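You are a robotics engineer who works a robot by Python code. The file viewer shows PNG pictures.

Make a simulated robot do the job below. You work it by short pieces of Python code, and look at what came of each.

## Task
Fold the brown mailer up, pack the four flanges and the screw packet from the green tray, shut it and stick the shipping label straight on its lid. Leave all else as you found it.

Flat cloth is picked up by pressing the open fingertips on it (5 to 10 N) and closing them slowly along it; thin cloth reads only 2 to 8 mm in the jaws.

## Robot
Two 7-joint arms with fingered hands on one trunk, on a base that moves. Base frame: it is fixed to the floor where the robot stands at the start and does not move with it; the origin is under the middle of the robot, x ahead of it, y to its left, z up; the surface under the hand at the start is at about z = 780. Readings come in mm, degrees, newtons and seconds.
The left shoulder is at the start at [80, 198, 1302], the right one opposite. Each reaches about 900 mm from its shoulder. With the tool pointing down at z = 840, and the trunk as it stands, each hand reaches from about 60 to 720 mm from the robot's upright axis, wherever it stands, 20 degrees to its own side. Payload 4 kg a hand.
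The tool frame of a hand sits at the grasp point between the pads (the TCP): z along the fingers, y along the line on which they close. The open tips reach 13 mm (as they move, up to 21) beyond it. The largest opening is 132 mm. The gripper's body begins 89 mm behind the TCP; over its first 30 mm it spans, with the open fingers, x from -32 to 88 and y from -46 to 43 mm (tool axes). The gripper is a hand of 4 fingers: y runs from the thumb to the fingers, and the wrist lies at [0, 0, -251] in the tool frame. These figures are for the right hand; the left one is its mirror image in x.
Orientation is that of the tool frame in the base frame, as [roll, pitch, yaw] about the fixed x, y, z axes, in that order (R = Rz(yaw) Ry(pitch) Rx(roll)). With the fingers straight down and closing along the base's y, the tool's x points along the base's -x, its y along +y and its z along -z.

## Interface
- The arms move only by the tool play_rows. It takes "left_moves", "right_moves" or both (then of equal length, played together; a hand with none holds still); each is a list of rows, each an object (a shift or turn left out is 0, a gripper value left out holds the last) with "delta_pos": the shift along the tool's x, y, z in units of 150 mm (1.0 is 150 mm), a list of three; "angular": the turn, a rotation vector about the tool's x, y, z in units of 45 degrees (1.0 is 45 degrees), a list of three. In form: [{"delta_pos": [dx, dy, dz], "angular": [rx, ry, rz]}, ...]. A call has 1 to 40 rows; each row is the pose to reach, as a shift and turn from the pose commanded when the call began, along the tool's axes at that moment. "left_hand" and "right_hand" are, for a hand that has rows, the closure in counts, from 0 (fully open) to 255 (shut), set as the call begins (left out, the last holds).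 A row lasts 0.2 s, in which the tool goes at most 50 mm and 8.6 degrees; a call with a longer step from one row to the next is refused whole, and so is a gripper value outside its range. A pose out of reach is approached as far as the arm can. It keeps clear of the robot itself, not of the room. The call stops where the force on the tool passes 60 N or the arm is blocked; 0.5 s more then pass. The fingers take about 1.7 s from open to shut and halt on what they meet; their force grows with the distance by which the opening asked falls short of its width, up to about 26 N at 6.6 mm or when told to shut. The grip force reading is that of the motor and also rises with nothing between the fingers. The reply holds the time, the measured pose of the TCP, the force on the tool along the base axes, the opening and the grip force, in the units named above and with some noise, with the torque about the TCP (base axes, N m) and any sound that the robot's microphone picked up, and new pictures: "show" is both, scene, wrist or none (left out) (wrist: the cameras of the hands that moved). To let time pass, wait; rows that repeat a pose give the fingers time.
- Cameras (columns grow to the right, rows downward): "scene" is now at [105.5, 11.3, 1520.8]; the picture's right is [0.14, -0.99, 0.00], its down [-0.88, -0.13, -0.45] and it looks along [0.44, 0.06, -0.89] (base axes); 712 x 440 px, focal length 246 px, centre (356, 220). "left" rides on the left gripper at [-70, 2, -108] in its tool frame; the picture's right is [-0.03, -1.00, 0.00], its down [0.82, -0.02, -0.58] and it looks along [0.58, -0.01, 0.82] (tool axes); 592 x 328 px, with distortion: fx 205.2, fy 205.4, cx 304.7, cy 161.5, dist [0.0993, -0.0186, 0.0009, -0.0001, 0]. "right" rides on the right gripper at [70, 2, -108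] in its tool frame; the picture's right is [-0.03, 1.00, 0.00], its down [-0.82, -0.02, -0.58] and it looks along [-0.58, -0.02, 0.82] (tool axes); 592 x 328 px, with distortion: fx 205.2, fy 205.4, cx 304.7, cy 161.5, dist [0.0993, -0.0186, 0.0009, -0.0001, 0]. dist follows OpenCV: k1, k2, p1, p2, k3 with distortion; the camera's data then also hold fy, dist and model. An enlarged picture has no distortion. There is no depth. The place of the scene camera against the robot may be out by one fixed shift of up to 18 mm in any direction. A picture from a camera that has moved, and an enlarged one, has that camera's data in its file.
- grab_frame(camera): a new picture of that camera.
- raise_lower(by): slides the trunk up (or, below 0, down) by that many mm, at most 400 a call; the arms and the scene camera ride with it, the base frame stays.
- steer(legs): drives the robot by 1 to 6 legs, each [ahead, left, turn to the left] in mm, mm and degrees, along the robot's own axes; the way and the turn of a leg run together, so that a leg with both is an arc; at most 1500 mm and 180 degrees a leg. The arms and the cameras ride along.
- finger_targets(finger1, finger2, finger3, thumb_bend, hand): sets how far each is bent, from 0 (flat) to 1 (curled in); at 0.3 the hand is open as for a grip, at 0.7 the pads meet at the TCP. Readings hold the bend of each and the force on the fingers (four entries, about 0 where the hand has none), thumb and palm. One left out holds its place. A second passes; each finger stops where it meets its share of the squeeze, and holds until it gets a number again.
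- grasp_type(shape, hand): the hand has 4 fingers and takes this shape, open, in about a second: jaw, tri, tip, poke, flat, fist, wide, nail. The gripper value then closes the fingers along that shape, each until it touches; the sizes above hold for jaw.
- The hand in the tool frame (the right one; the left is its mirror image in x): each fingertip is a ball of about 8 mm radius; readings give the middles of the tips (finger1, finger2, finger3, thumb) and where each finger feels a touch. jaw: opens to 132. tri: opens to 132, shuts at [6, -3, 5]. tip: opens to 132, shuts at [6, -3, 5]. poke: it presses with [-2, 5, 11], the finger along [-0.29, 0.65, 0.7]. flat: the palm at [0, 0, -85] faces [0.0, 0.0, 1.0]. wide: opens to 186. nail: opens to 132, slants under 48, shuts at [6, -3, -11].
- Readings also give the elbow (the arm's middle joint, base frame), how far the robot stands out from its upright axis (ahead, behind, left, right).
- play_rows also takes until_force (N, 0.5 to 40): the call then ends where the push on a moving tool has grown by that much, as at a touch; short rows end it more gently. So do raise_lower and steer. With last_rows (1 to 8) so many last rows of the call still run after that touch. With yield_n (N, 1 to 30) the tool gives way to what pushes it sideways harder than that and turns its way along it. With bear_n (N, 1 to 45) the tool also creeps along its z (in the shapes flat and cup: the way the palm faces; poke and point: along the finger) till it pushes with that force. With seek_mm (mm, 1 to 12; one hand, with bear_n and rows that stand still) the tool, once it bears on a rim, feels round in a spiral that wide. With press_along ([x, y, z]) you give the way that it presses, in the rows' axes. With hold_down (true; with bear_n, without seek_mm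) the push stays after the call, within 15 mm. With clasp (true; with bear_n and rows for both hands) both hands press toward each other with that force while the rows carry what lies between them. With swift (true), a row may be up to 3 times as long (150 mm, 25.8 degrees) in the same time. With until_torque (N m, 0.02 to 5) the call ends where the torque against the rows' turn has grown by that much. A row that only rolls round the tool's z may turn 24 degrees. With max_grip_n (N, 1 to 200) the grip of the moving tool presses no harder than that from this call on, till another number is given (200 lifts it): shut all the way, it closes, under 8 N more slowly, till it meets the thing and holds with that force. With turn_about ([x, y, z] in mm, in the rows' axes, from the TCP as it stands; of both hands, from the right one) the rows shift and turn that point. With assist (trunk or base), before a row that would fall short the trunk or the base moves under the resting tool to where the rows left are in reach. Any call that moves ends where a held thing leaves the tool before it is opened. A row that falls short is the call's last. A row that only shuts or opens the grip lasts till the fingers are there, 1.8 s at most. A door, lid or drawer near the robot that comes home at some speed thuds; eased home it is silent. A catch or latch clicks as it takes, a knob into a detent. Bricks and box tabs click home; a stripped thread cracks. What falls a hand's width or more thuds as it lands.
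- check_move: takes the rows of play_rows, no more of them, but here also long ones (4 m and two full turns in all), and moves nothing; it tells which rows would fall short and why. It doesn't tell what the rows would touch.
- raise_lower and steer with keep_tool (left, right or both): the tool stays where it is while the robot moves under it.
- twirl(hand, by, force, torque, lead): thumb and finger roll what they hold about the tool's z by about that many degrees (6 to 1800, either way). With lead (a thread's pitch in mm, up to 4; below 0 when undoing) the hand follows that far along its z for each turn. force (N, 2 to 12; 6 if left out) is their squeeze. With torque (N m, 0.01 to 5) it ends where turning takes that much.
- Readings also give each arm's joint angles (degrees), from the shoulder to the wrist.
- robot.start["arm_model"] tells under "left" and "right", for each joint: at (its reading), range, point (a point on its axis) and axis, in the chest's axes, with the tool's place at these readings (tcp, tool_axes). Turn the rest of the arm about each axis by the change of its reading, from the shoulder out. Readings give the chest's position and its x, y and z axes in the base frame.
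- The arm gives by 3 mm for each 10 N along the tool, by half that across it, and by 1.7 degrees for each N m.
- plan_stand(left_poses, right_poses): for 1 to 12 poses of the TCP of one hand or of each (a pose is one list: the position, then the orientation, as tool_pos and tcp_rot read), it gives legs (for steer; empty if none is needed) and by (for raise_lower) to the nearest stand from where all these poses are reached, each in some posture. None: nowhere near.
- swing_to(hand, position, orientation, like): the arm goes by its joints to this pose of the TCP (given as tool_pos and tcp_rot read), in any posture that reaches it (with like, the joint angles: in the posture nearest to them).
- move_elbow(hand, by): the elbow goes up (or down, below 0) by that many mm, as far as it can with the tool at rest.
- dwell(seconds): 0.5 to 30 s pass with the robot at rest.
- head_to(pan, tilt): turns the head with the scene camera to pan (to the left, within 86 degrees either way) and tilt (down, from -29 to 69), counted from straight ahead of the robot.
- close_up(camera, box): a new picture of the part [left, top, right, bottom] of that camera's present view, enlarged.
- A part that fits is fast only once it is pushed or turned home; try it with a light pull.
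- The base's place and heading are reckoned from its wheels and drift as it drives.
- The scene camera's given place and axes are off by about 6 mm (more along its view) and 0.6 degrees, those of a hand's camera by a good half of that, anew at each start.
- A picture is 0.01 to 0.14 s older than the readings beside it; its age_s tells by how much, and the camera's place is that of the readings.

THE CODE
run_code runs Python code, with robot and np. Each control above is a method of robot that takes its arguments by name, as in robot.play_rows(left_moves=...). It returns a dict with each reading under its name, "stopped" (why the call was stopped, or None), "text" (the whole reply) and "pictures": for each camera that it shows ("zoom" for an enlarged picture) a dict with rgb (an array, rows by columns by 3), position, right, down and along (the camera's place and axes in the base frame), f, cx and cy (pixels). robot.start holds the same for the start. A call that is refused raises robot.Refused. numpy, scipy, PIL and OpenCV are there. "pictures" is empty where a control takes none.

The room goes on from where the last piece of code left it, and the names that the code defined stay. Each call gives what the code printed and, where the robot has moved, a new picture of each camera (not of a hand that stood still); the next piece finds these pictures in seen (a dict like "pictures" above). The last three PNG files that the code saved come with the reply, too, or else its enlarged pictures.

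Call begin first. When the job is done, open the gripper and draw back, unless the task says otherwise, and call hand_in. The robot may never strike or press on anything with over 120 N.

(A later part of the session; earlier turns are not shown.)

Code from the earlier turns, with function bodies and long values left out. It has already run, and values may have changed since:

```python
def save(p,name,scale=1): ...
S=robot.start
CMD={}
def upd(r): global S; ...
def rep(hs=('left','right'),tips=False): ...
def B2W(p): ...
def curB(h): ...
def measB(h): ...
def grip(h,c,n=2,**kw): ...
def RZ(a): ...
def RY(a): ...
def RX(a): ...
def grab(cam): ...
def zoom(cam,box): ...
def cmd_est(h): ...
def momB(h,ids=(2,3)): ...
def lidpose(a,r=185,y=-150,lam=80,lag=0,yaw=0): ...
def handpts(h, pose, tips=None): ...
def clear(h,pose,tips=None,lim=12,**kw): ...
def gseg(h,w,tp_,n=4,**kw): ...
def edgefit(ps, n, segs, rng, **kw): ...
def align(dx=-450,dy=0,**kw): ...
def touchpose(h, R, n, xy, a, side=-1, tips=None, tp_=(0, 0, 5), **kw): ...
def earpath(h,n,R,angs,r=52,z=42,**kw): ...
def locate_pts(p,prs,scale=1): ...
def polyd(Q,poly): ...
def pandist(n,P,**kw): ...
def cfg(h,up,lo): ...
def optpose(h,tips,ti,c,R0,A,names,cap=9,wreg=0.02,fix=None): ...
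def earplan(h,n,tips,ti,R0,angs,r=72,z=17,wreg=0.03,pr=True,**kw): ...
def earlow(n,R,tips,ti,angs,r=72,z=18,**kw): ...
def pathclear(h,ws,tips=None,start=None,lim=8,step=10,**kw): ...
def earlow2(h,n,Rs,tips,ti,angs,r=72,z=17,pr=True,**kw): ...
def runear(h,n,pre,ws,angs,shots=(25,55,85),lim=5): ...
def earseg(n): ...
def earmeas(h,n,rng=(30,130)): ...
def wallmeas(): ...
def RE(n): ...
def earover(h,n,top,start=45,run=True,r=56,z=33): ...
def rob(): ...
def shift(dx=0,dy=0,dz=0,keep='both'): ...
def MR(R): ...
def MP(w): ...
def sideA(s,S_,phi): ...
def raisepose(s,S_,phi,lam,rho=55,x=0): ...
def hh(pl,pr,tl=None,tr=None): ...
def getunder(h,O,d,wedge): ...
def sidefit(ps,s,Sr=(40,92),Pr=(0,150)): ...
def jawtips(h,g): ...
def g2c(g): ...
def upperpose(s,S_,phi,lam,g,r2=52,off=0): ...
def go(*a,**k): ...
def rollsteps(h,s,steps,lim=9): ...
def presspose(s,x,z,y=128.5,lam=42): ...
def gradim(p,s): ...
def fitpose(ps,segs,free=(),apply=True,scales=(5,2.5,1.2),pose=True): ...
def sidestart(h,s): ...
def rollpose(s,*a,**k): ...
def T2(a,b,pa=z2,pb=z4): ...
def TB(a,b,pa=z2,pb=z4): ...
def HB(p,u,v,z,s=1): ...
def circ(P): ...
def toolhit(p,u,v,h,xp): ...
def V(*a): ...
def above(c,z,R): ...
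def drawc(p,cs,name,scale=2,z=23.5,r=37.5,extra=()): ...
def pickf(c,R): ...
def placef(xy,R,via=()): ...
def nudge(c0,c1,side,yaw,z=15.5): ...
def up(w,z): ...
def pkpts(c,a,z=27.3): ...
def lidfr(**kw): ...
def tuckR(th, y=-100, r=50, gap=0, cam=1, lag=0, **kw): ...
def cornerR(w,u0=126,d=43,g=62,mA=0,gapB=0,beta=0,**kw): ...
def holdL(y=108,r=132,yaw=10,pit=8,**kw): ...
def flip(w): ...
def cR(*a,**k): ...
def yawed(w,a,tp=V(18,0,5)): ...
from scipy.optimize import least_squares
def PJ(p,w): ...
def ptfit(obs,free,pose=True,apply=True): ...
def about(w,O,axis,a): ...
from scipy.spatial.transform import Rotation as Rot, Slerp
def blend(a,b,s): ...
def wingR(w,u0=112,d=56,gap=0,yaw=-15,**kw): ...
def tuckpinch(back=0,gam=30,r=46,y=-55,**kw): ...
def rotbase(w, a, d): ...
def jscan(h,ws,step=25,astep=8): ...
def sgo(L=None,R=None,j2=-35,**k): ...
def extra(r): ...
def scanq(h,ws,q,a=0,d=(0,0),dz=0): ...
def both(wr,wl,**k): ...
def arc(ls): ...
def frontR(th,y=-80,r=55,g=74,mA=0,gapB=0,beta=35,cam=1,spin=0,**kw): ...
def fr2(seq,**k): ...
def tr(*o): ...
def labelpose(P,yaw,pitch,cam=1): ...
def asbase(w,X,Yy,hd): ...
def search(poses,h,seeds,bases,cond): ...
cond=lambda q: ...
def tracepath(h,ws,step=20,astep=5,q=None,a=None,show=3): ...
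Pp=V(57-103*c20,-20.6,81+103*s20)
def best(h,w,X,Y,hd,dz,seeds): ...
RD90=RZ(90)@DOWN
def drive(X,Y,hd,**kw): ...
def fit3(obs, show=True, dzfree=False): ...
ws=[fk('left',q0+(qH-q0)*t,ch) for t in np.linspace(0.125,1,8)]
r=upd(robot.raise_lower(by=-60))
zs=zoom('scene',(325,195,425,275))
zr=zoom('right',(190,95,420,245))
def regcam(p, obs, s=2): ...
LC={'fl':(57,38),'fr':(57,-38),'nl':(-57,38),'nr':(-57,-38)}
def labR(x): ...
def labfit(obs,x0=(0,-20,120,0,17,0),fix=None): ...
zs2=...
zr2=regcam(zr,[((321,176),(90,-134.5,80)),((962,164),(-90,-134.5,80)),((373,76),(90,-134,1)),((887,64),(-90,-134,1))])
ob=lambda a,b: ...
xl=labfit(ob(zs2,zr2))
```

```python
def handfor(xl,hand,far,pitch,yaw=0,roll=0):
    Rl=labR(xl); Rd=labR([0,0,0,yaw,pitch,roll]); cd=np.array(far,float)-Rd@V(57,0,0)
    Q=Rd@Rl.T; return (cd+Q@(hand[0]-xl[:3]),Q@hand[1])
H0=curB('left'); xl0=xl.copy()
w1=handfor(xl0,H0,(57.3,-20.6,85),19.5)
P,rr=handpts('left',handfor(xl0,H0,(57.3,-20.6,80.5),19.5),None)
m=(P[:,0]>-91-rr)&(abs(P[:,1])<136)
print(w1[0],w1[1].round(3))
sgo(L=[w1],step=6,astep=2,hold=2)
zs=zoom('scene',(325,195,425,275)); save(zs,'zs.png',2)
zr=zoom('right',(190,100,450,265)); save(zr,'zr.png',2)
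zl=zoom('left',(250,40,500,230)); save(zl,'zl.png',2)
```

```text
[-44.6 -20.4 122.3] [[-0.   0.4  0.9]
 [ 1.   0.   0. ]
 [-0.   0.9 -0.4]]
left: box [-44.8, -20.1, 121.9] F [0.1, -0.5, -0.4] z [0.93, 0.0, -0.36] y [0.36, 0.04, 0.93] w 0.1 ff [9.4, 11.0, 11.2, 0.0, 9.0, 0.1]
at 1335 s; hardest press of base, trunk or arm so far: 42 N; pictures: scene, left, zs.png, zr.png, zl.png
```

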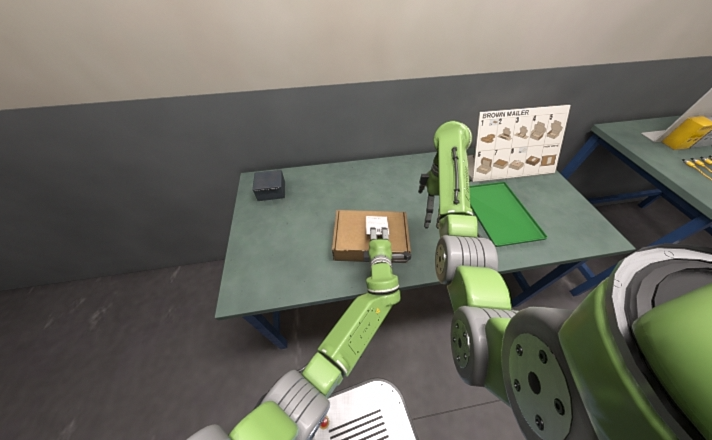

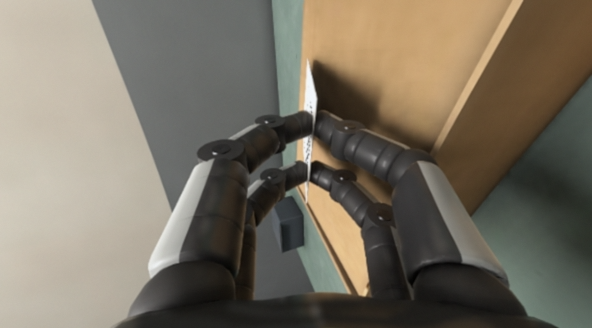

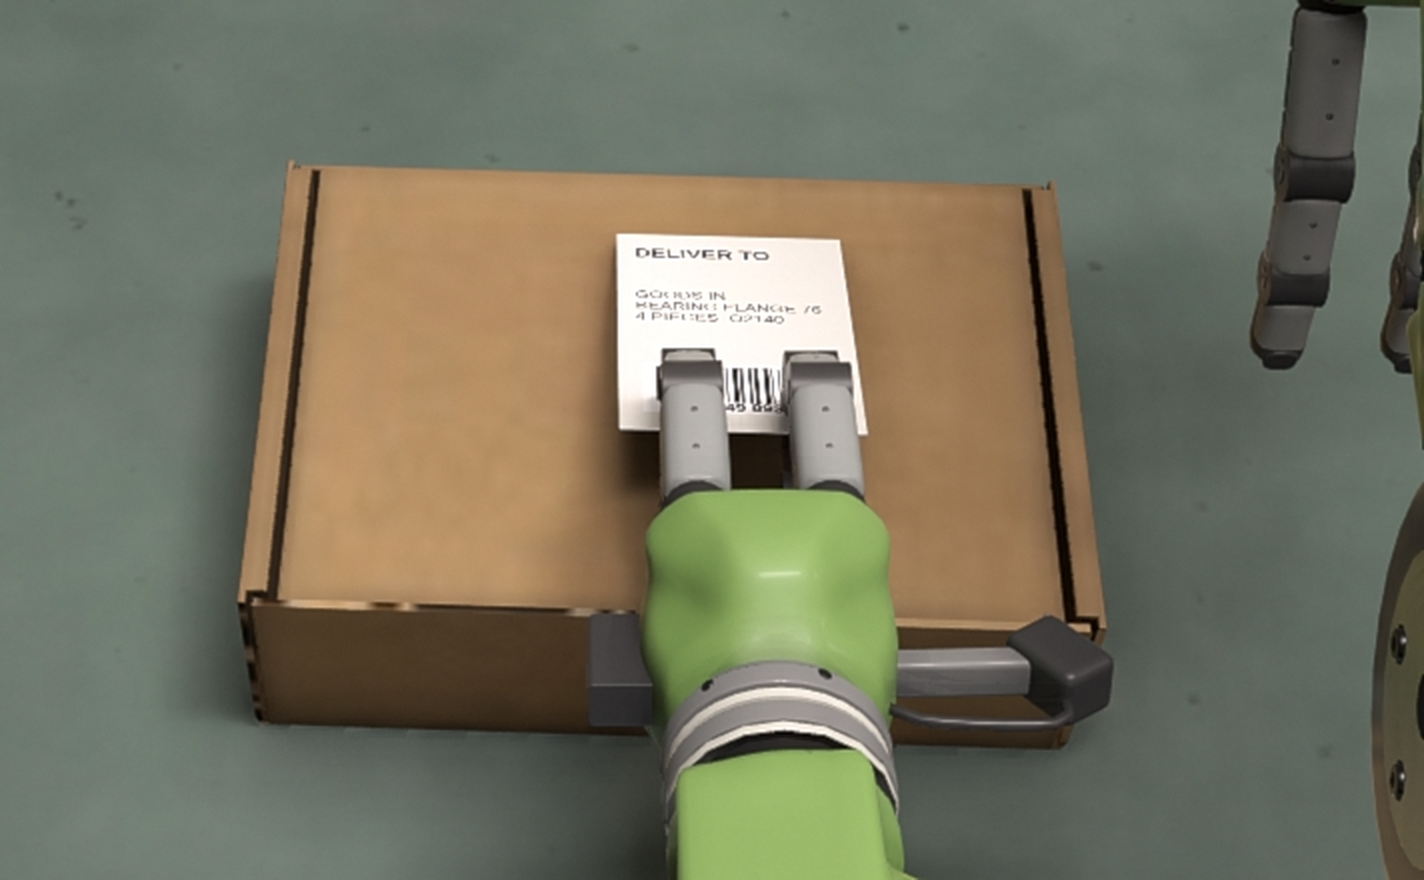

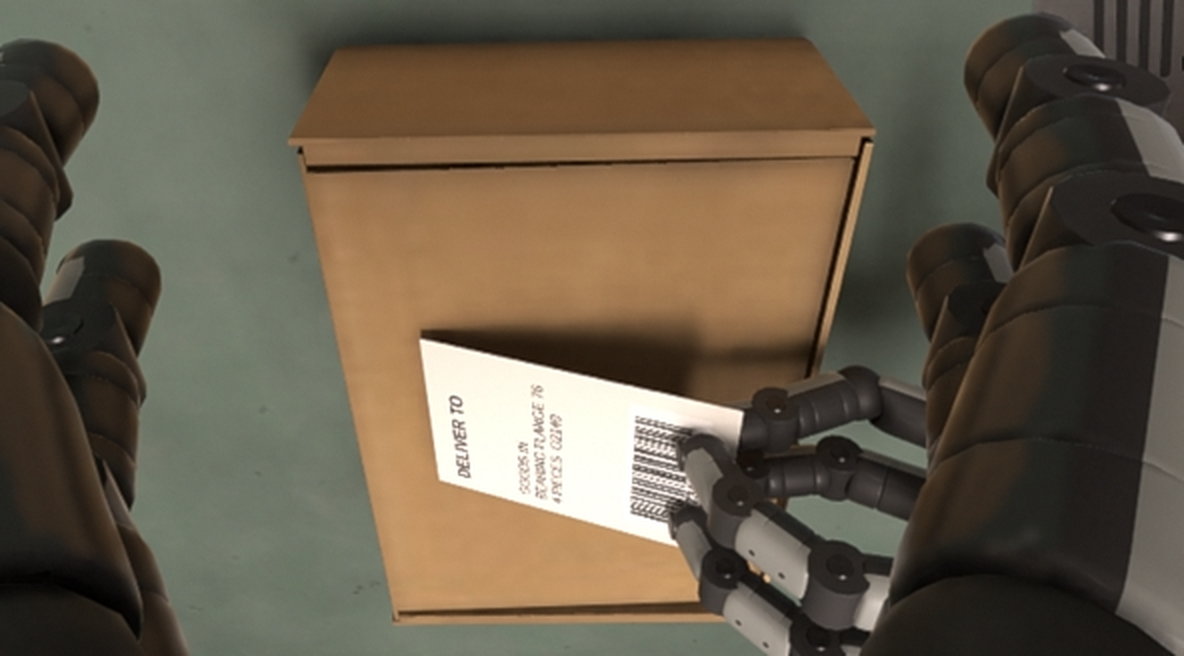

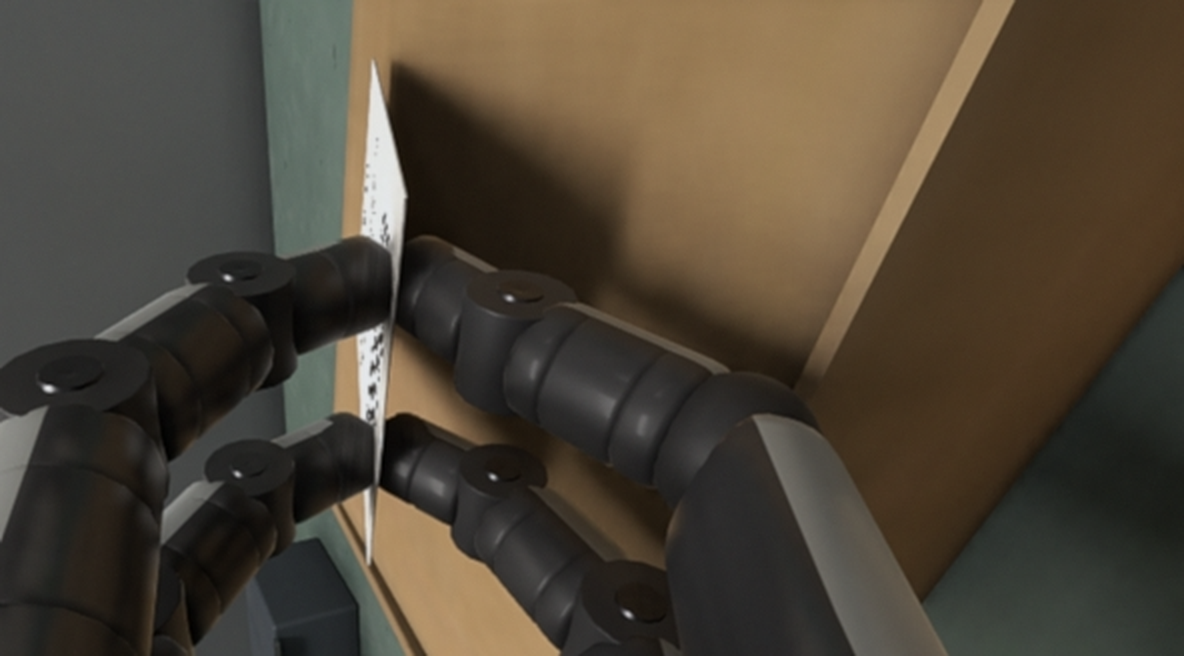

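```python
zs2=regcam(zs,[((291,162),(90,134.5,80)),((1053,183),(90,-134.5,80)),((239,602),(-90,134.5,80)),((1106,628),(-90,-134.5,80)),((257,721),(-90,134,1)),((1066,749),(-90,-134,1))])
zr2=regcam(zr,[((289,140),(90,-134.5,80)),((875,131),(-90,-134.5,80)),((338,50),(90,-134,1)),((807,40),(-90,-134,1)),((393,624),(90,134.5,80))])
ob=lambda a,b:[(a,2,(616.5,234),'fl'),(a,2,(840,240),'fr'),(a,2,(619,429),'nl'),(a,2,(868,434),'nr'),(b,2,(420,338),'fr'),(b,2,(438,479),'fl'),(b,2,(743,410),'nr')]
xl=labfit(ob(zs2,zr2))
print('corner',tr((zr2,2,(420,338)),(zl,2,(373,60))),'shadow',tr((zr2,2,(422,329)),(zl,2,(391,62))))
for dz in (0,-4,-6):
    P,rr=handpts('left',(curB('left')[0]+V(0,0,dz),curB('left')[1]),None)
    dd=np.linalg.norm(np.stack([np.maximum(-91-P[:,0],0),np.maximum(abs(P[:,1])-136,0),np.maximum(P[:,2]-80,0)],1),axis=1)-rr
    print(dz,dd.min().round(1),P[dd.argmin()].round())
print('joint lower mid',tr((zr2,2,(857,378)),(zl,2,(760,400))))
```

```text
reg [-0.5  0.6 -2.3  0.  -0.  -0.2] res [-0.7 -0.3  0.9 -0.5 -0.1 -0.4 -0.1 -0.   0.8  0.9 -0.8  0.3]
reg [ 1.1 -1.   1.2 -0.1 -0.  -0.1] res [ 0.3  0.7 -0.4  0.4  0.7 -1.2 -0.5 -0.6  0.   0.5]
label c [  3.2 -20.  104.2] yaw/pitch/roll [ 0.5 19.6  0.5] scale [1. 1.] res [ 0.2  0.1  0.1  0.1  0.1 -0.1  0.1  0.5 -0.4 -0.   0.3  0.1 -0.4  0.4]
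   fl [56.7 18.6 85.3]
   fr [ 57.2 -57.7  84.8]
   nl [-50.8  17.6 123.7]
   nr [-50.3 -58.7 123.1]
corner (array([ 57.1, -56.1,  85.3]), array([1.6, 1.6])) shadow (array([ 57.1, -55.6,  80. ]), array([1.7, 1.7]))
0 9.6 [-96.  -4.  97.]
-4 5.6 [-87.  -4.  94.]
-6 3.6 [-87.  -4.  92.]
joint lower mid (array([-96. , -47.9,  99.4]), array([1.2, 1.2]))
at 1335 s; hardest press of base, trunk or arm so far: 42 N; pictures: none, as the robot has not moved
```

```python
H1=curB('left'); xl1=xl.copy()
grip('right',g2c(1),n=8,max_grip_n=200)
print(S['right_fingertips'],S['right_grip_width'])
wRa=(V(56,-20.6,150),RD90); wRb=(V(56,-20.6,112),RD90)
print('hh',hh(curB('left'),wRa),hh(curB('left'),wRb),hh(curB('left'),(V(56,-20.6,94),RD90)),hh(curB('left'),(V(56,-100,170),RD90)))
print(jscan('right',[(V(56,-120,170),RD90),wRa,wRb,(V(56,-20.6,94),RD90)]))
sgo(R=[(V(56,-120,170),RD90),wRa],hold=1)
sgo(R=[wRb],step=10,hold=2)
w2=handfor(xl1,H1,(57.2,-20.4,80.3),19.6,yaw=0.1,roll=0.1)
sgo(L=[w2],step=2,astep=1,hold=3)
rep(tips=True)
zs=zoom('scene',(325,195,425,275)); save(zs,'zs.png',2)
zl=zoom('left',(250,20,500,210)); save(zl,'zl.png',2)
```

```text
[[18.2, 5.2, 3.8], [-17.1, 5.0, 5.3], [-18.0, -5.0, 4.2], [18.4, -3.3, 4.1]] 0.0
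hh 52 40 36 73
(array([   6.4,   21.4,    7.2,   33.2,   33. , -144.1, -133.4]), array([  23. ,   46.5,   39.1,   50.6,   57.1, -105.1, -126.2]), np.float64(8.38856960327439e-05))
right: box [55.5, -18.1, 149.0] F [0.5, -0.2, 0.1] z [-0.0, -0.0, -1.0] y [-1.0, -0.0, 0.0] w 0.0 ff [0.0, 0.1, 0.1, 0.1, 0.0, 0.0]
right: box [55.8, -19.9, 112.6] F [0.5, 0.8, -0.1] z [0.0, 0.0, -1.0] y [-1.0, -0.0, -0.0] w 0.0 ff [0.0, 0.0, 0.0, 0.0, 0.0, 0.0]
left: box [-44.5, -21.4, 116.5] F [0.8, 0.5, -0.4] z [0.94, -0.01, -0.35] y [0.35, 0.04, 0.94] w 0.1 ff [8.7, 11.5, 11.7, 0.1, 8.5, 0.0]
left: box [-44.5, -21.4, 116.5] F [0.8, 0.5, -0.4] z [0.94, -0.01, -0.35] y [0.35, 0.04, 0.94] w 0.1 ff [8.7, 11.5, 11.7, 0.1, 8.5, 0.0]
   tips [[-38.2, -39.8, 121.7], [-38.9, -2.5, 120.9], [-41.8, -3.6, 110.8], [-42.8, -40.1, 111.0]] J [-53.0, 13.6, 7.8, 62.0, -52.9, -40.3, 83.9] elb [-528.7, 144.0, 275.4]
right: box [55.7, -20.0, 112.4] F [-0.4, -0.1, -0.4] z [0.0, 0.0, -1.0] y [-1.0, -0.0, -0.0] w 0.0 ff [0.0, 0.1, 0.1, 0.0, 0.0, 0.0]
   tips [[50.6, -38.2, 108.6], [50.7, -2.9, 107.1], [60.7, -2.0, 108.2], [59.1, -38.4, 108.3]] J [6.4, 42.9, 12.6, 35.6, 36.0, -110.9, -130.6] elb [-245.3, -89.6, 394.1]
at 1347 s; hardest press of base, trunk or arm so far: 42 N; pictures: scene, right, left, zs.png, zl.png
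```

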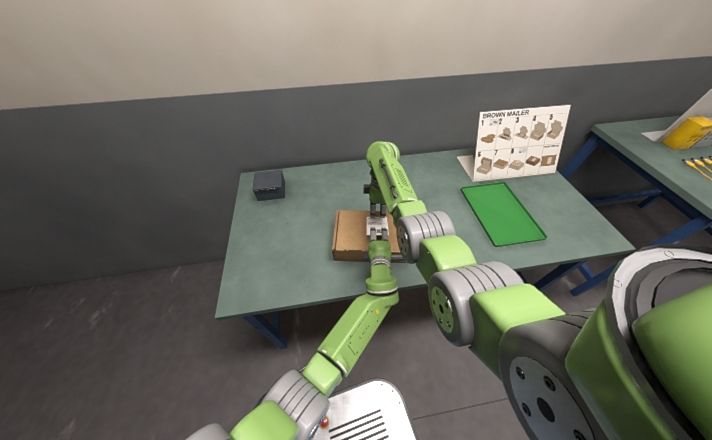

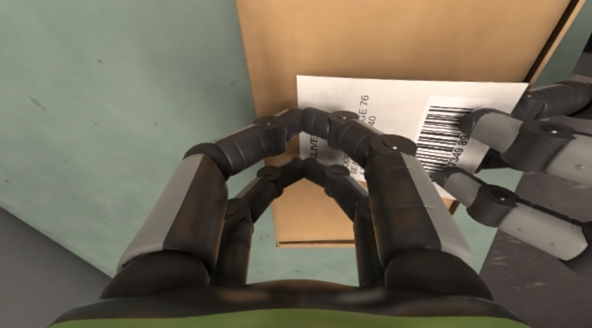

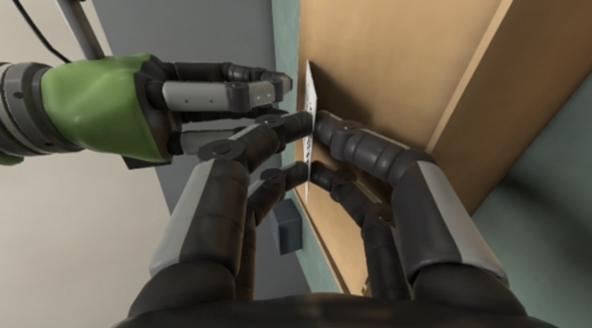

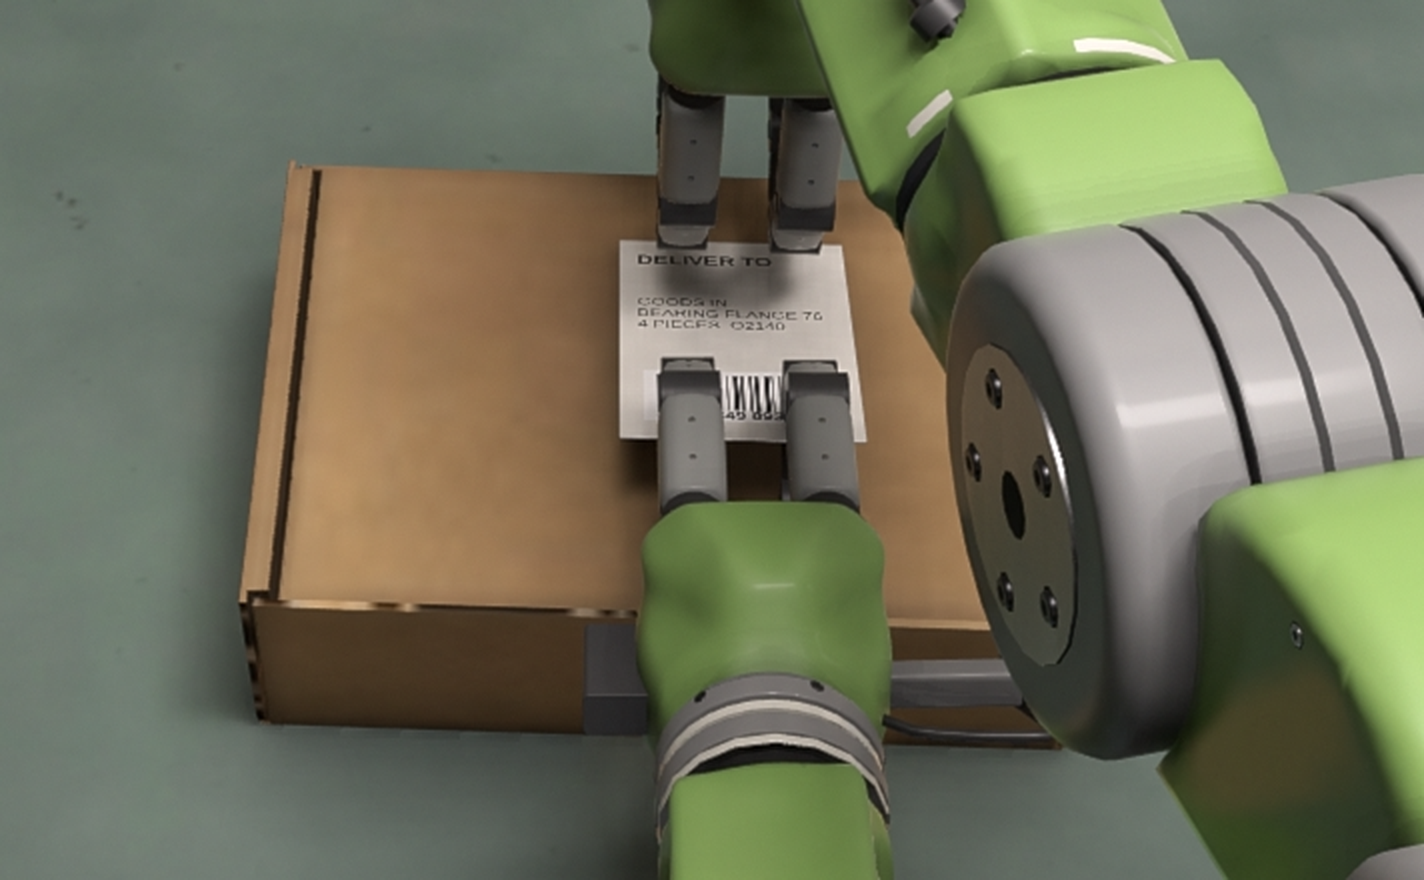

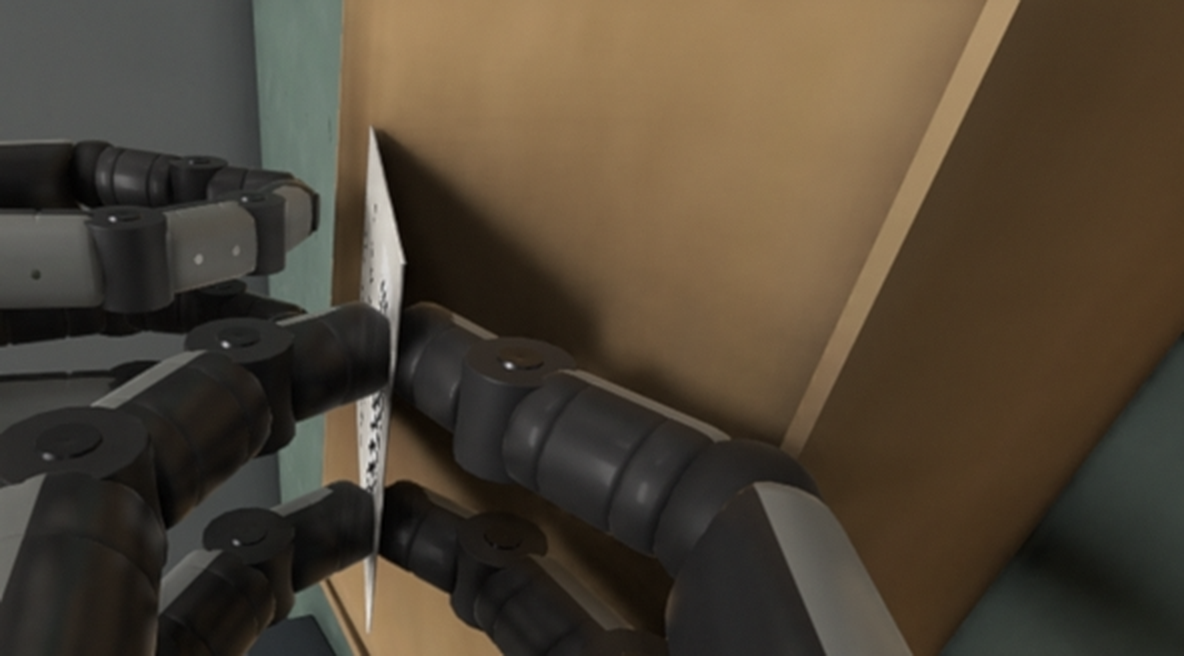

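```python
zs2=regcam(zs,[((291,162),(90,134.5,80)),((239,602),(-90,134.5,80)),((257,721),(-90,134,1)),((1066,749),(-90,-134,1))])
pr=grab('right')
xl=labfit([(zs2,2,(619,240),'fl'),(zs2,2,(841,245),'fr'),(zs2,2,(619,438),'nl'),(zs2,2,(867,442),'nr'),(pr,1,(297,75),'fr'),(pr,1,(529,83),'nr')])
if abs(xl[3])<1:
    r=sgo(R=[(V(55,-20.6,99),RD90)],step=4)
    r=go(R=[(V(55,-20.6,90),RD90)],step=0.8,until_force=1.5)
    print(S['right_finger forces'])
    zl=zoom('left',(250,20,500,210)); save(zl,'zl.png',2)
    rep(tips=True)
```

```text
reg [ 0.3  0.2 -1.1 -0.  -0.1 -0.2] res [-0.5 -0.7 -0.  -0.4  0.9  0.8 -0.3  0.3]
label c [  3.2 -20.5 100.2] yaw/pitch/roll [ 0.2 19.5 -0.2] scale [1. 1.] res [ 0.1  0.2  0.7  0.1  0.2 -0.2  0.8  0.4 -0.1  0.6 -0.2  0.5]
   fl [57.1 18.1 80.9]
   fr [ 57.5 -58.6  81.2]
   nl [-51.2  17.6 119.2]
   nr [-50.8 -59.  119.5]
right: box [54.6, -18.3, 99.9] F [-0.6, 0.0, -0.2] z [-0.0, -0.0, -1.0] y [-1.0, -0.0, 0.0] w 0.0 ff [0.0, 0.0, 0.1, 0.0, 0.0, 0.1]
  >> touch row 5 (
right: box [53.4, -19.5, 96.8] F [-0.0, -0.1, 1.0] z [-0.0, 0.0, -1.0] y [-1.0, -0.0, -0.0] w 0.0 ff [0.1, 0.0, 0.1, 0.0, 0.0, 0.0]
[0.1, 0.0, 0.1, 0.0, 0.0, 0.0]
left: box [-44.7, -21.4, 116.5] F [0.2, -0.7, 0.6] z [0.94, -0.01, -0.35] y [0.35, 0.04, 0.94] w 0.1 ff [8.6, 11.6, 11.6, 0.0, 9.0, 0.0]
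   tips [[-38.7, -39.3, 120.7], [-39.0, -2.5, 120.9], [-42.0, -3.6, 110.8], [-43.0, -40.1, 111.0]] J [-53.0, 13.6, 7.8, 62.0, -52.8, -40.3, 83.9] elb [-528.7, 144.0, 275.4]
right: box [53.4, -19.5, 96.8] F [-0.0, -0.1, 1.0] z [-0.0, 0.0, -1.0] y [-1.0, -0.0, -0.0] w 0.0 ff [0.1, 0.0, 0.1, 0.0, 0.0, 0.0]
   tips [[48.2, -37.8, 93.0], [49.8, -0.9, 91.0], [58.3, -1.5, 92.6], [56.7, -37.9, 92.7]] J [6.4, 43.8, 10.3, 34.6, 34.3, -107.5, -132.3] elb [-242.3, -90.8, 393.0]
at 1349 s; hardest press of base, trunk or arm so far: 42 N; pictures: scene, right, zl.png
```

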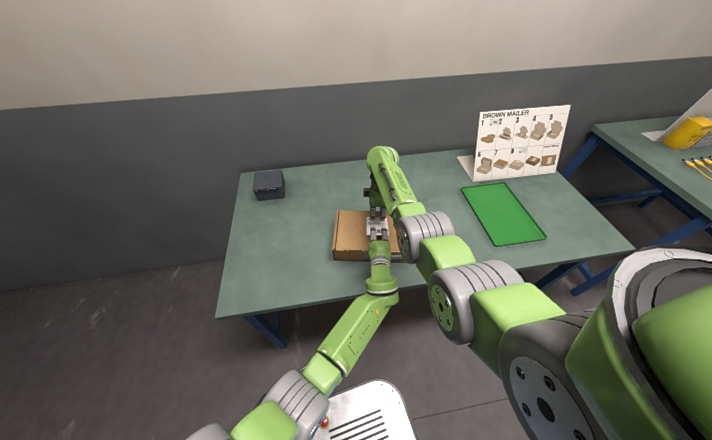

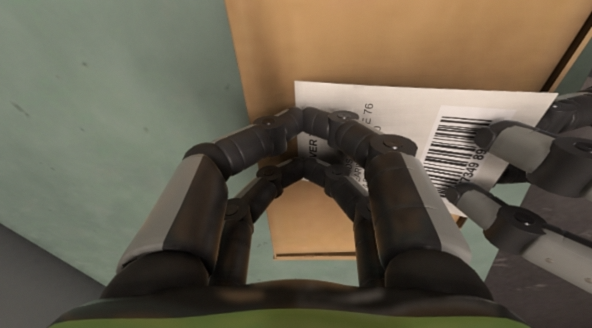

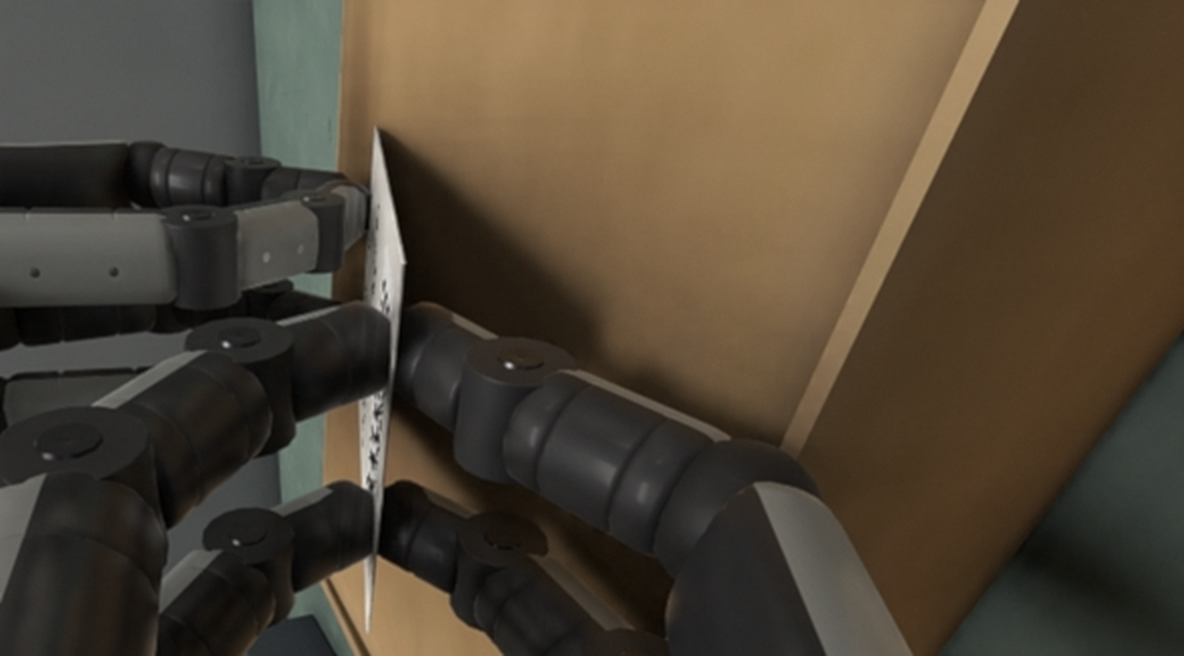

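```python
r=go(R=[curB('right')],hold=6,bear_n=3,hold_down=True)
print(r['text'][:200]); 
r=upd(robot.dwell(seconds=1.0)); rep(tips=True)
print({k:v for k,v in S.items() if 'touch' in k or 'bend' in k})
zl=zoom('left',(250,20,500,210)); save(zl,'zl.png',2)
zs=zoom('scene',(325,195,425,275)); save(zs,'zs.png',2)
```

```text
right: box [55.5, -19.4, 97.2] F [0.3, 0.4, 2.8] z [-0.0, 0.0, -1.0] y [-1.0, -0.0, -0.0] w 0.0 ff [0.1, 0.1, 0.0, 0.0, 0.0, 0.1]
time: 1350.8
left_tool_pos: [333.2, 40.5, 896.5]
left_tcp_rot: [110.6, 2.2, 93.5]
left_ft_force: [-0.5, -0.5, -0.1]
left_mean force: [0.14, 0.04, -0.36]
left_wrist_torque: [0.04, 0.02, -0.02]
left_gri
left: box [-44.7, -21.4, 116.6] F [0.5, 0.2, -0.4] z [0.94, -0.01, -0.35] y [0.35, 0.04, 0.94] w 0.1 ff [8.4, 11.5, 11.3, 0.1, 9.1, 0.0]
   tips [[-38.7, -39.3, 120.8], [-39.0, -2.5, 121.1], [-42.0, -3.6, 110.9], [-43.0, -40.1, 111.1]] J [-53.0, 13.7, 7.8, 61.9, -52.9, -40.2, 83.9] elb [-528.7, 144.0, 275.4]
right: box [55.5, -19.4, 97.2] F [0.2, 0.6, 2.7] z [-0.0, 0.0, -1.0] y [-1.0, -0.0, -0.0] w 0.0 ff [0.0, 0.0, 0.1, 0.1, 0.0, 0.0]
   tips [[50.3, -37.6, 93.4], [51.9, -0.8, 91.4], [60.4, -1.3, 93.0], [58.8, -37.7, 93.1]] J [6.4, 44.3, 9.9, 34.2, 34.1, -107.0, -132.6] elb [-245.2, -90.4, 395.5]
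{'left_bend': [0.71, 0.71, 0.71, 0.71], 'right_bend': [0.71, 0.71, 0.71, 0.71], 'right_touch': [None, None, [-20.0, -31.5, 5.9], None], 'left_touch': [[-18.0, -0.4, 5.1], [19.9, 0.9, 3.9], [17.5, 1.3, 4.5], [-19.4, 0.1, 4.0]]}
at 1352 s; hardest press of base, trunk or arm so far: 42 N; pictures: scene, zl.png, zs.png
```

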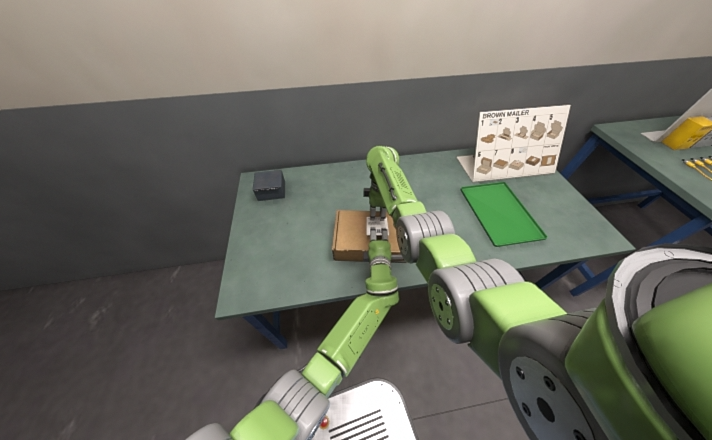

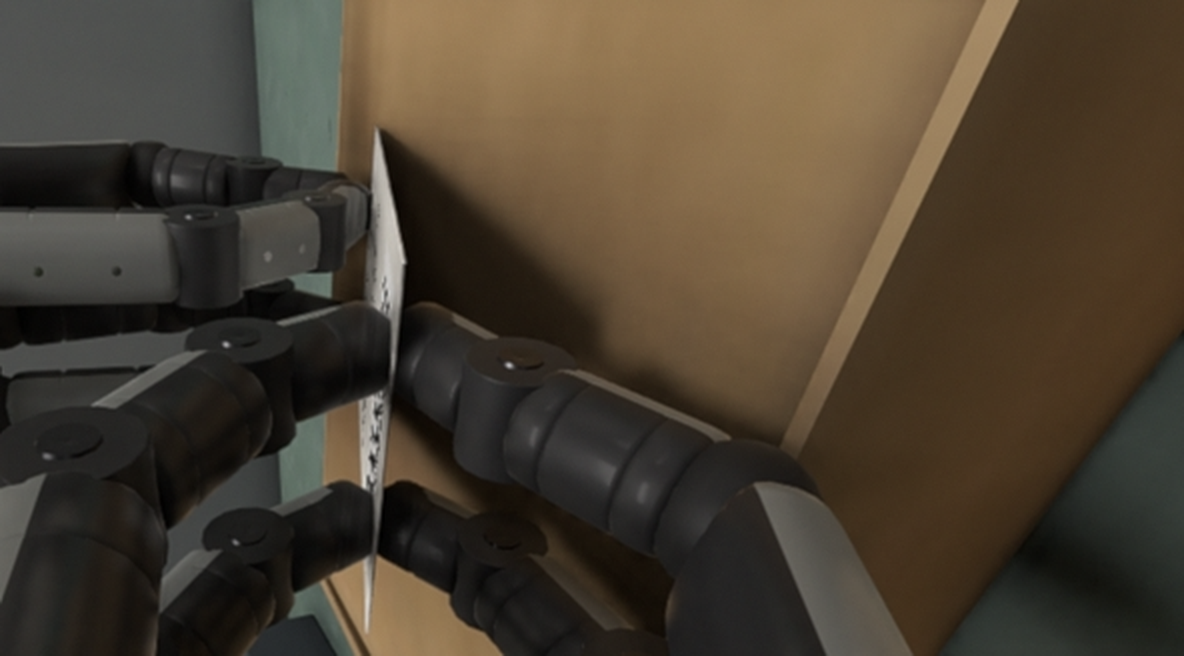

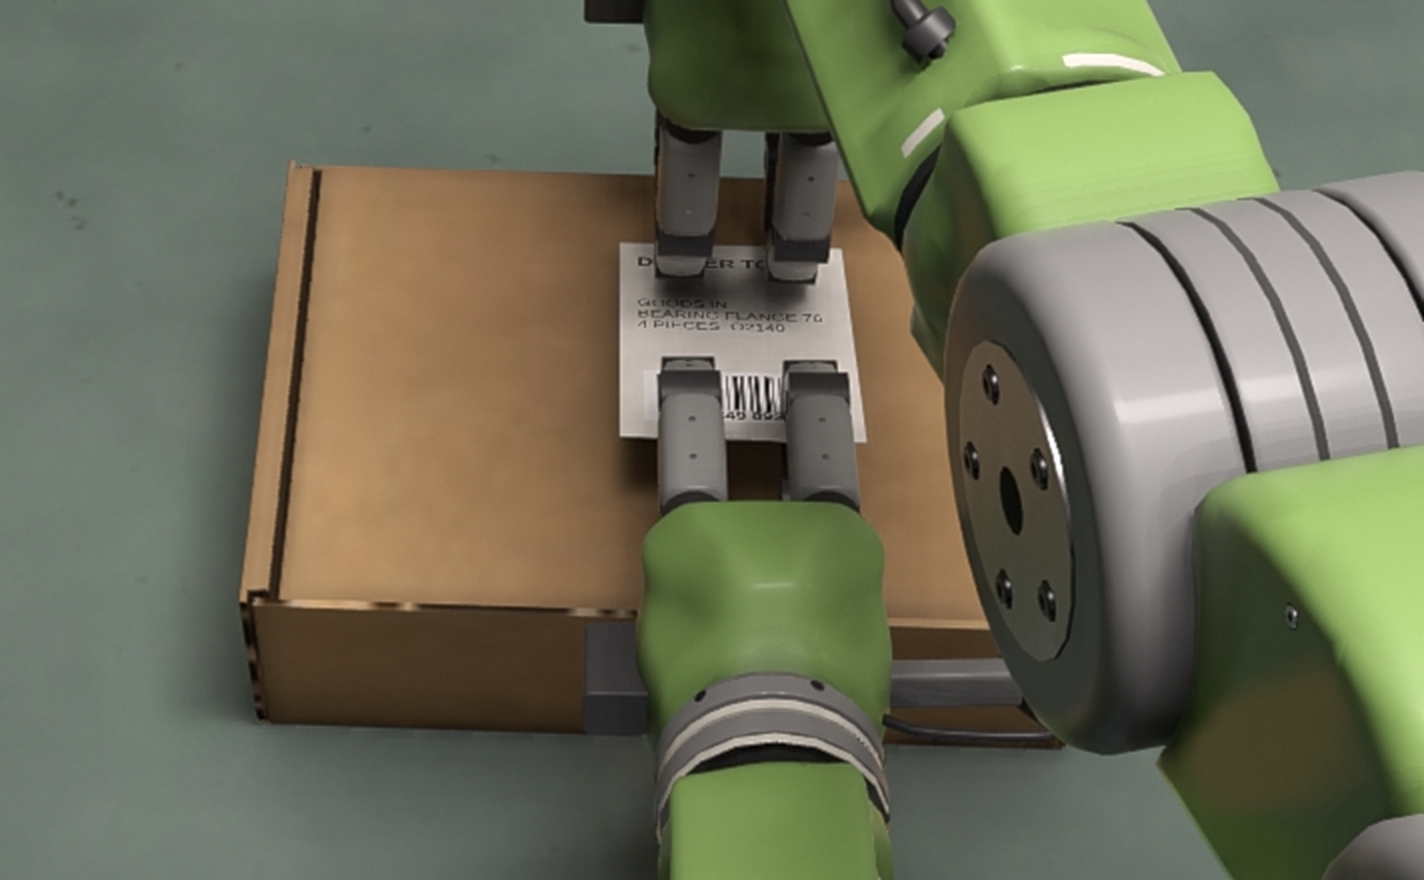

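```python
r=upd(robot.finger_targets(finger1=0.62,finger2=0.62,hand='left')); print(r['stopped'],extra(r))
rep(tips=True); print(S['left_bend'],S['left_touch'],S['right_touch'])
zl=zoom('left',(200,20,500,230)); save(zl,'zl.png',2)
zs=zoom('scene',(325,195,425,275)); save(zs,'zs.png',2)
```

```text
None 
left: box [-44.6, -21.4, 116.6] F [-0.8, 0.0, 0.6] z [0.94, -0.0, -0.35] y [0.35, 0.04, 0.93] w 9.7 ff [0.2, 0.0, 0.1, 0.0, 0.0, 0.0]
   tips [[-32.0, -39.1, 133.4], [-34.9, -3.3, 131.4], [-42.0, -3.6, 110.9], [-42.3, -39.8, 110.3]] J [-53.0, 13.6, 7.8, 61.9, -52.9, -40.3, 83.9] elb [-528.7, 144.0, 275.4]
right: box [55.6, -19.5, 97.0] F [0.5, 0.6, 2.5] z [-0.0, 0.0, -1.0] y [-1.0, -0.0, -0.0] w 0.0 ff [0.0, 0.0, 0.0, 0.1, 0.0, 0.0]
   tips [[50.4, -37.7, 93.2], [52.0, -0.9, 91.2], [60.5, -1.4, 92.8], [58.9, -37.9, 92.9]] J [6.4, 44.4, 9.8, 34.2, 34.1, -107.0, -132.6] elb [-245.2, -90.4, 395.5]
[0.63, 0.64, 0.71, 0.71] [[-18.0, -0.4, 5.1], [19.9, 0.9, 3.9], [17.5, 1.3, 4.5], [-19.4, 0.1, 4.0]] [None, None, [-20.0, -31.5, 5.9], None]
at 1354 s; hardest press of base, trunk or arm so far: 42 N; pictures: scene, left, zl.png, zs.png
```

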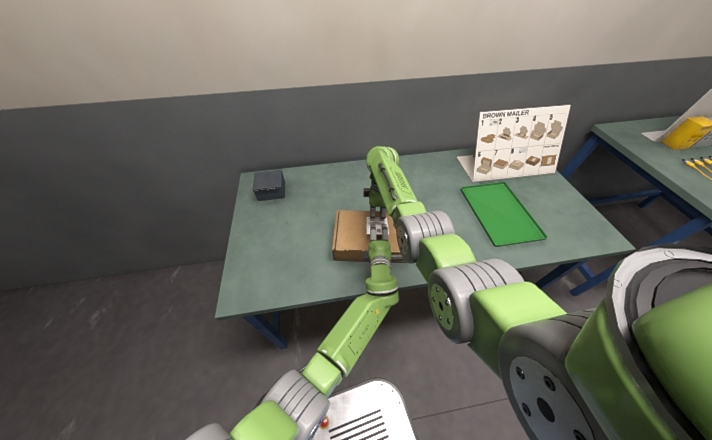

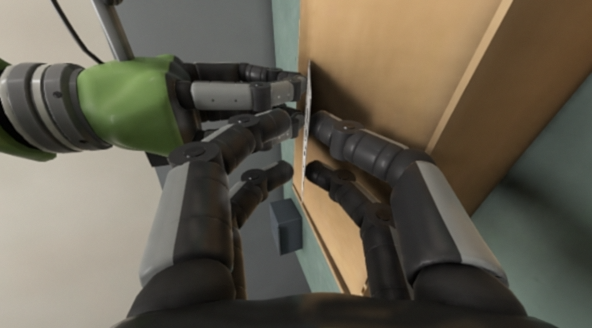

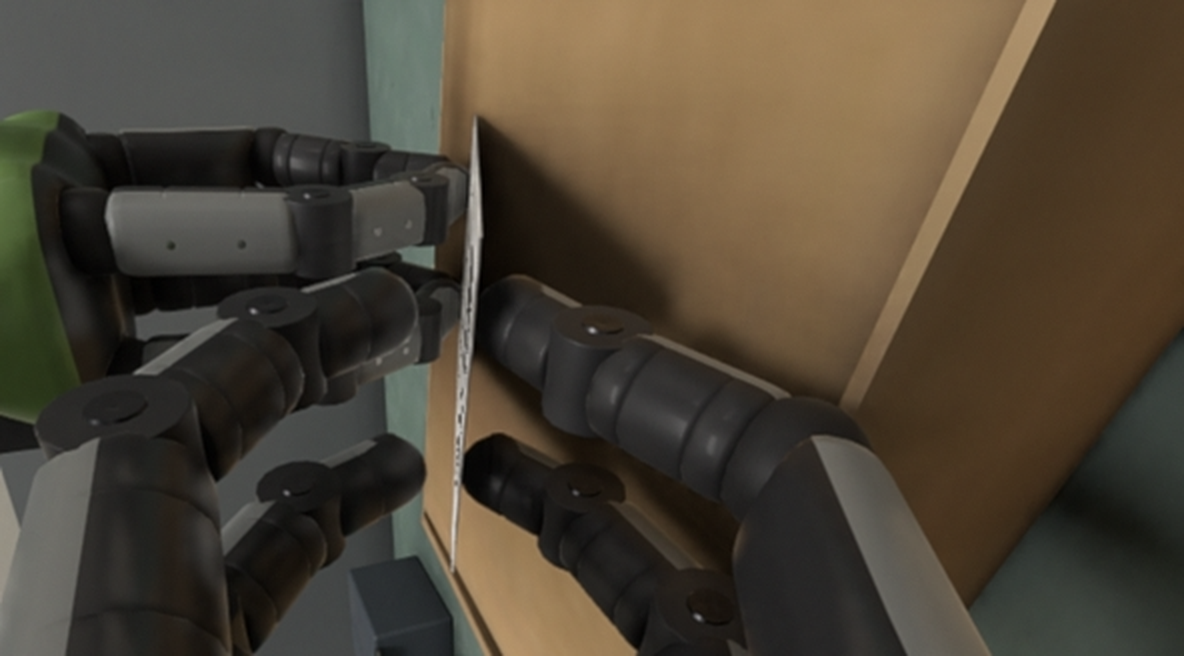

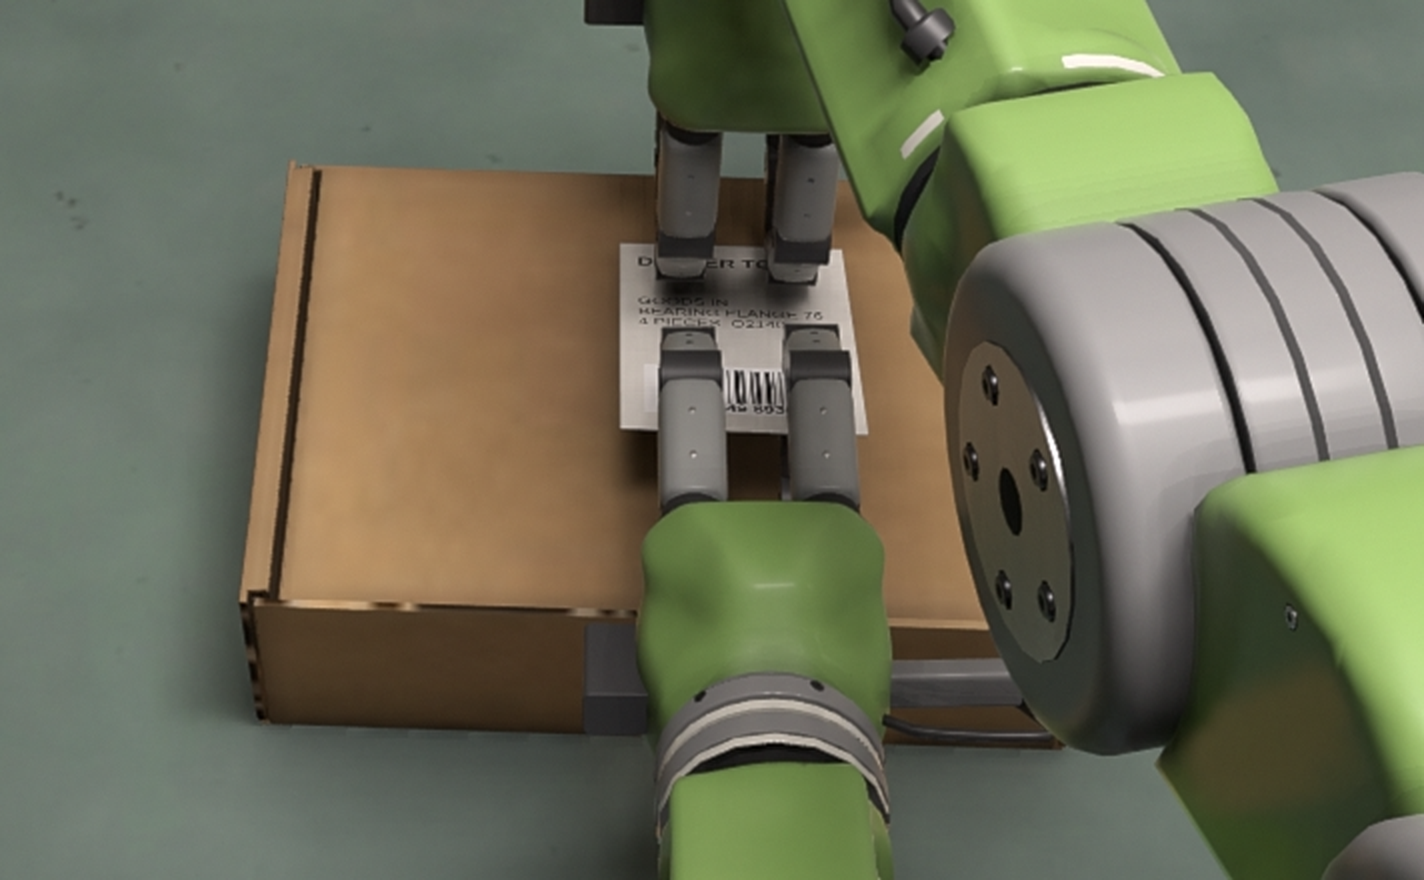

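```python
p,R=curB('left')
r=sgo(L=[(p+V(-12,0,0),R),(p+V(-36,0,0),R)],step=3,hold=2)
rep(tips=True)
pl=grab('left')
zl=zoom('left',(200,20,500,230)); save(zl,'zl.png',2)
zs=zoom('scene',(325,195,425,275)); save(zs,'zs.png',2)
```

```text
left: box [-80.4, -20.6, 115.8] F [-0.3, -0.7, -0.6] z [0.94, -0.0, -0.35] y [0.35, 0.04, 0.93] w 11.2 ff [0.1, 0.1, 0.0, 0.0, 0.0, 0.0]
left: box [-80.4, -20.6, 115.8] F [-0.3, -0.7, -0.6] z [0.94, -0.0, -0.35] y [0.35, 0.04, 0.93] w 11.2 ff [0.1, 0.1, 0.0, 0.0, 0.0, 0.0]
   tips [[-67.3, -37.7, 134.9], [-67.9, -1.4, 132.5], [-77.7, -2.8, 110.1], [-78.1, -39.0, 109.5]] J [-55.7, 6.8, 9.9, 68.6, -50.9, -44.1, 84.2] elb [-562.1, 157.1, 266.6]
right: box [54.9, -19.1, 94.8] F [-0.2, 0.1, 3.0] z [0.0, -0.0, -1.0] y [-1.0, -0.0, -0.0] w 0.0 ff [0.1, 0.1, 0.0, 0.0, 0.1, 0.0]
   tips [[49.7, -37.3, 91.0], [51.3, -0.5, 89.0], [59.8, -1.1, 90.6], [58.2, -37.5, 90.7]] J [6.3, 44.3, 9.7, 34.2, 33.8, -106.7, -132.7] elb [-242.5, -89.3, 394.0]
at 1357 s; hardest press of base, trunk or arm so far: 42 N; pictures: scene, left, zl.png, zs.png
```

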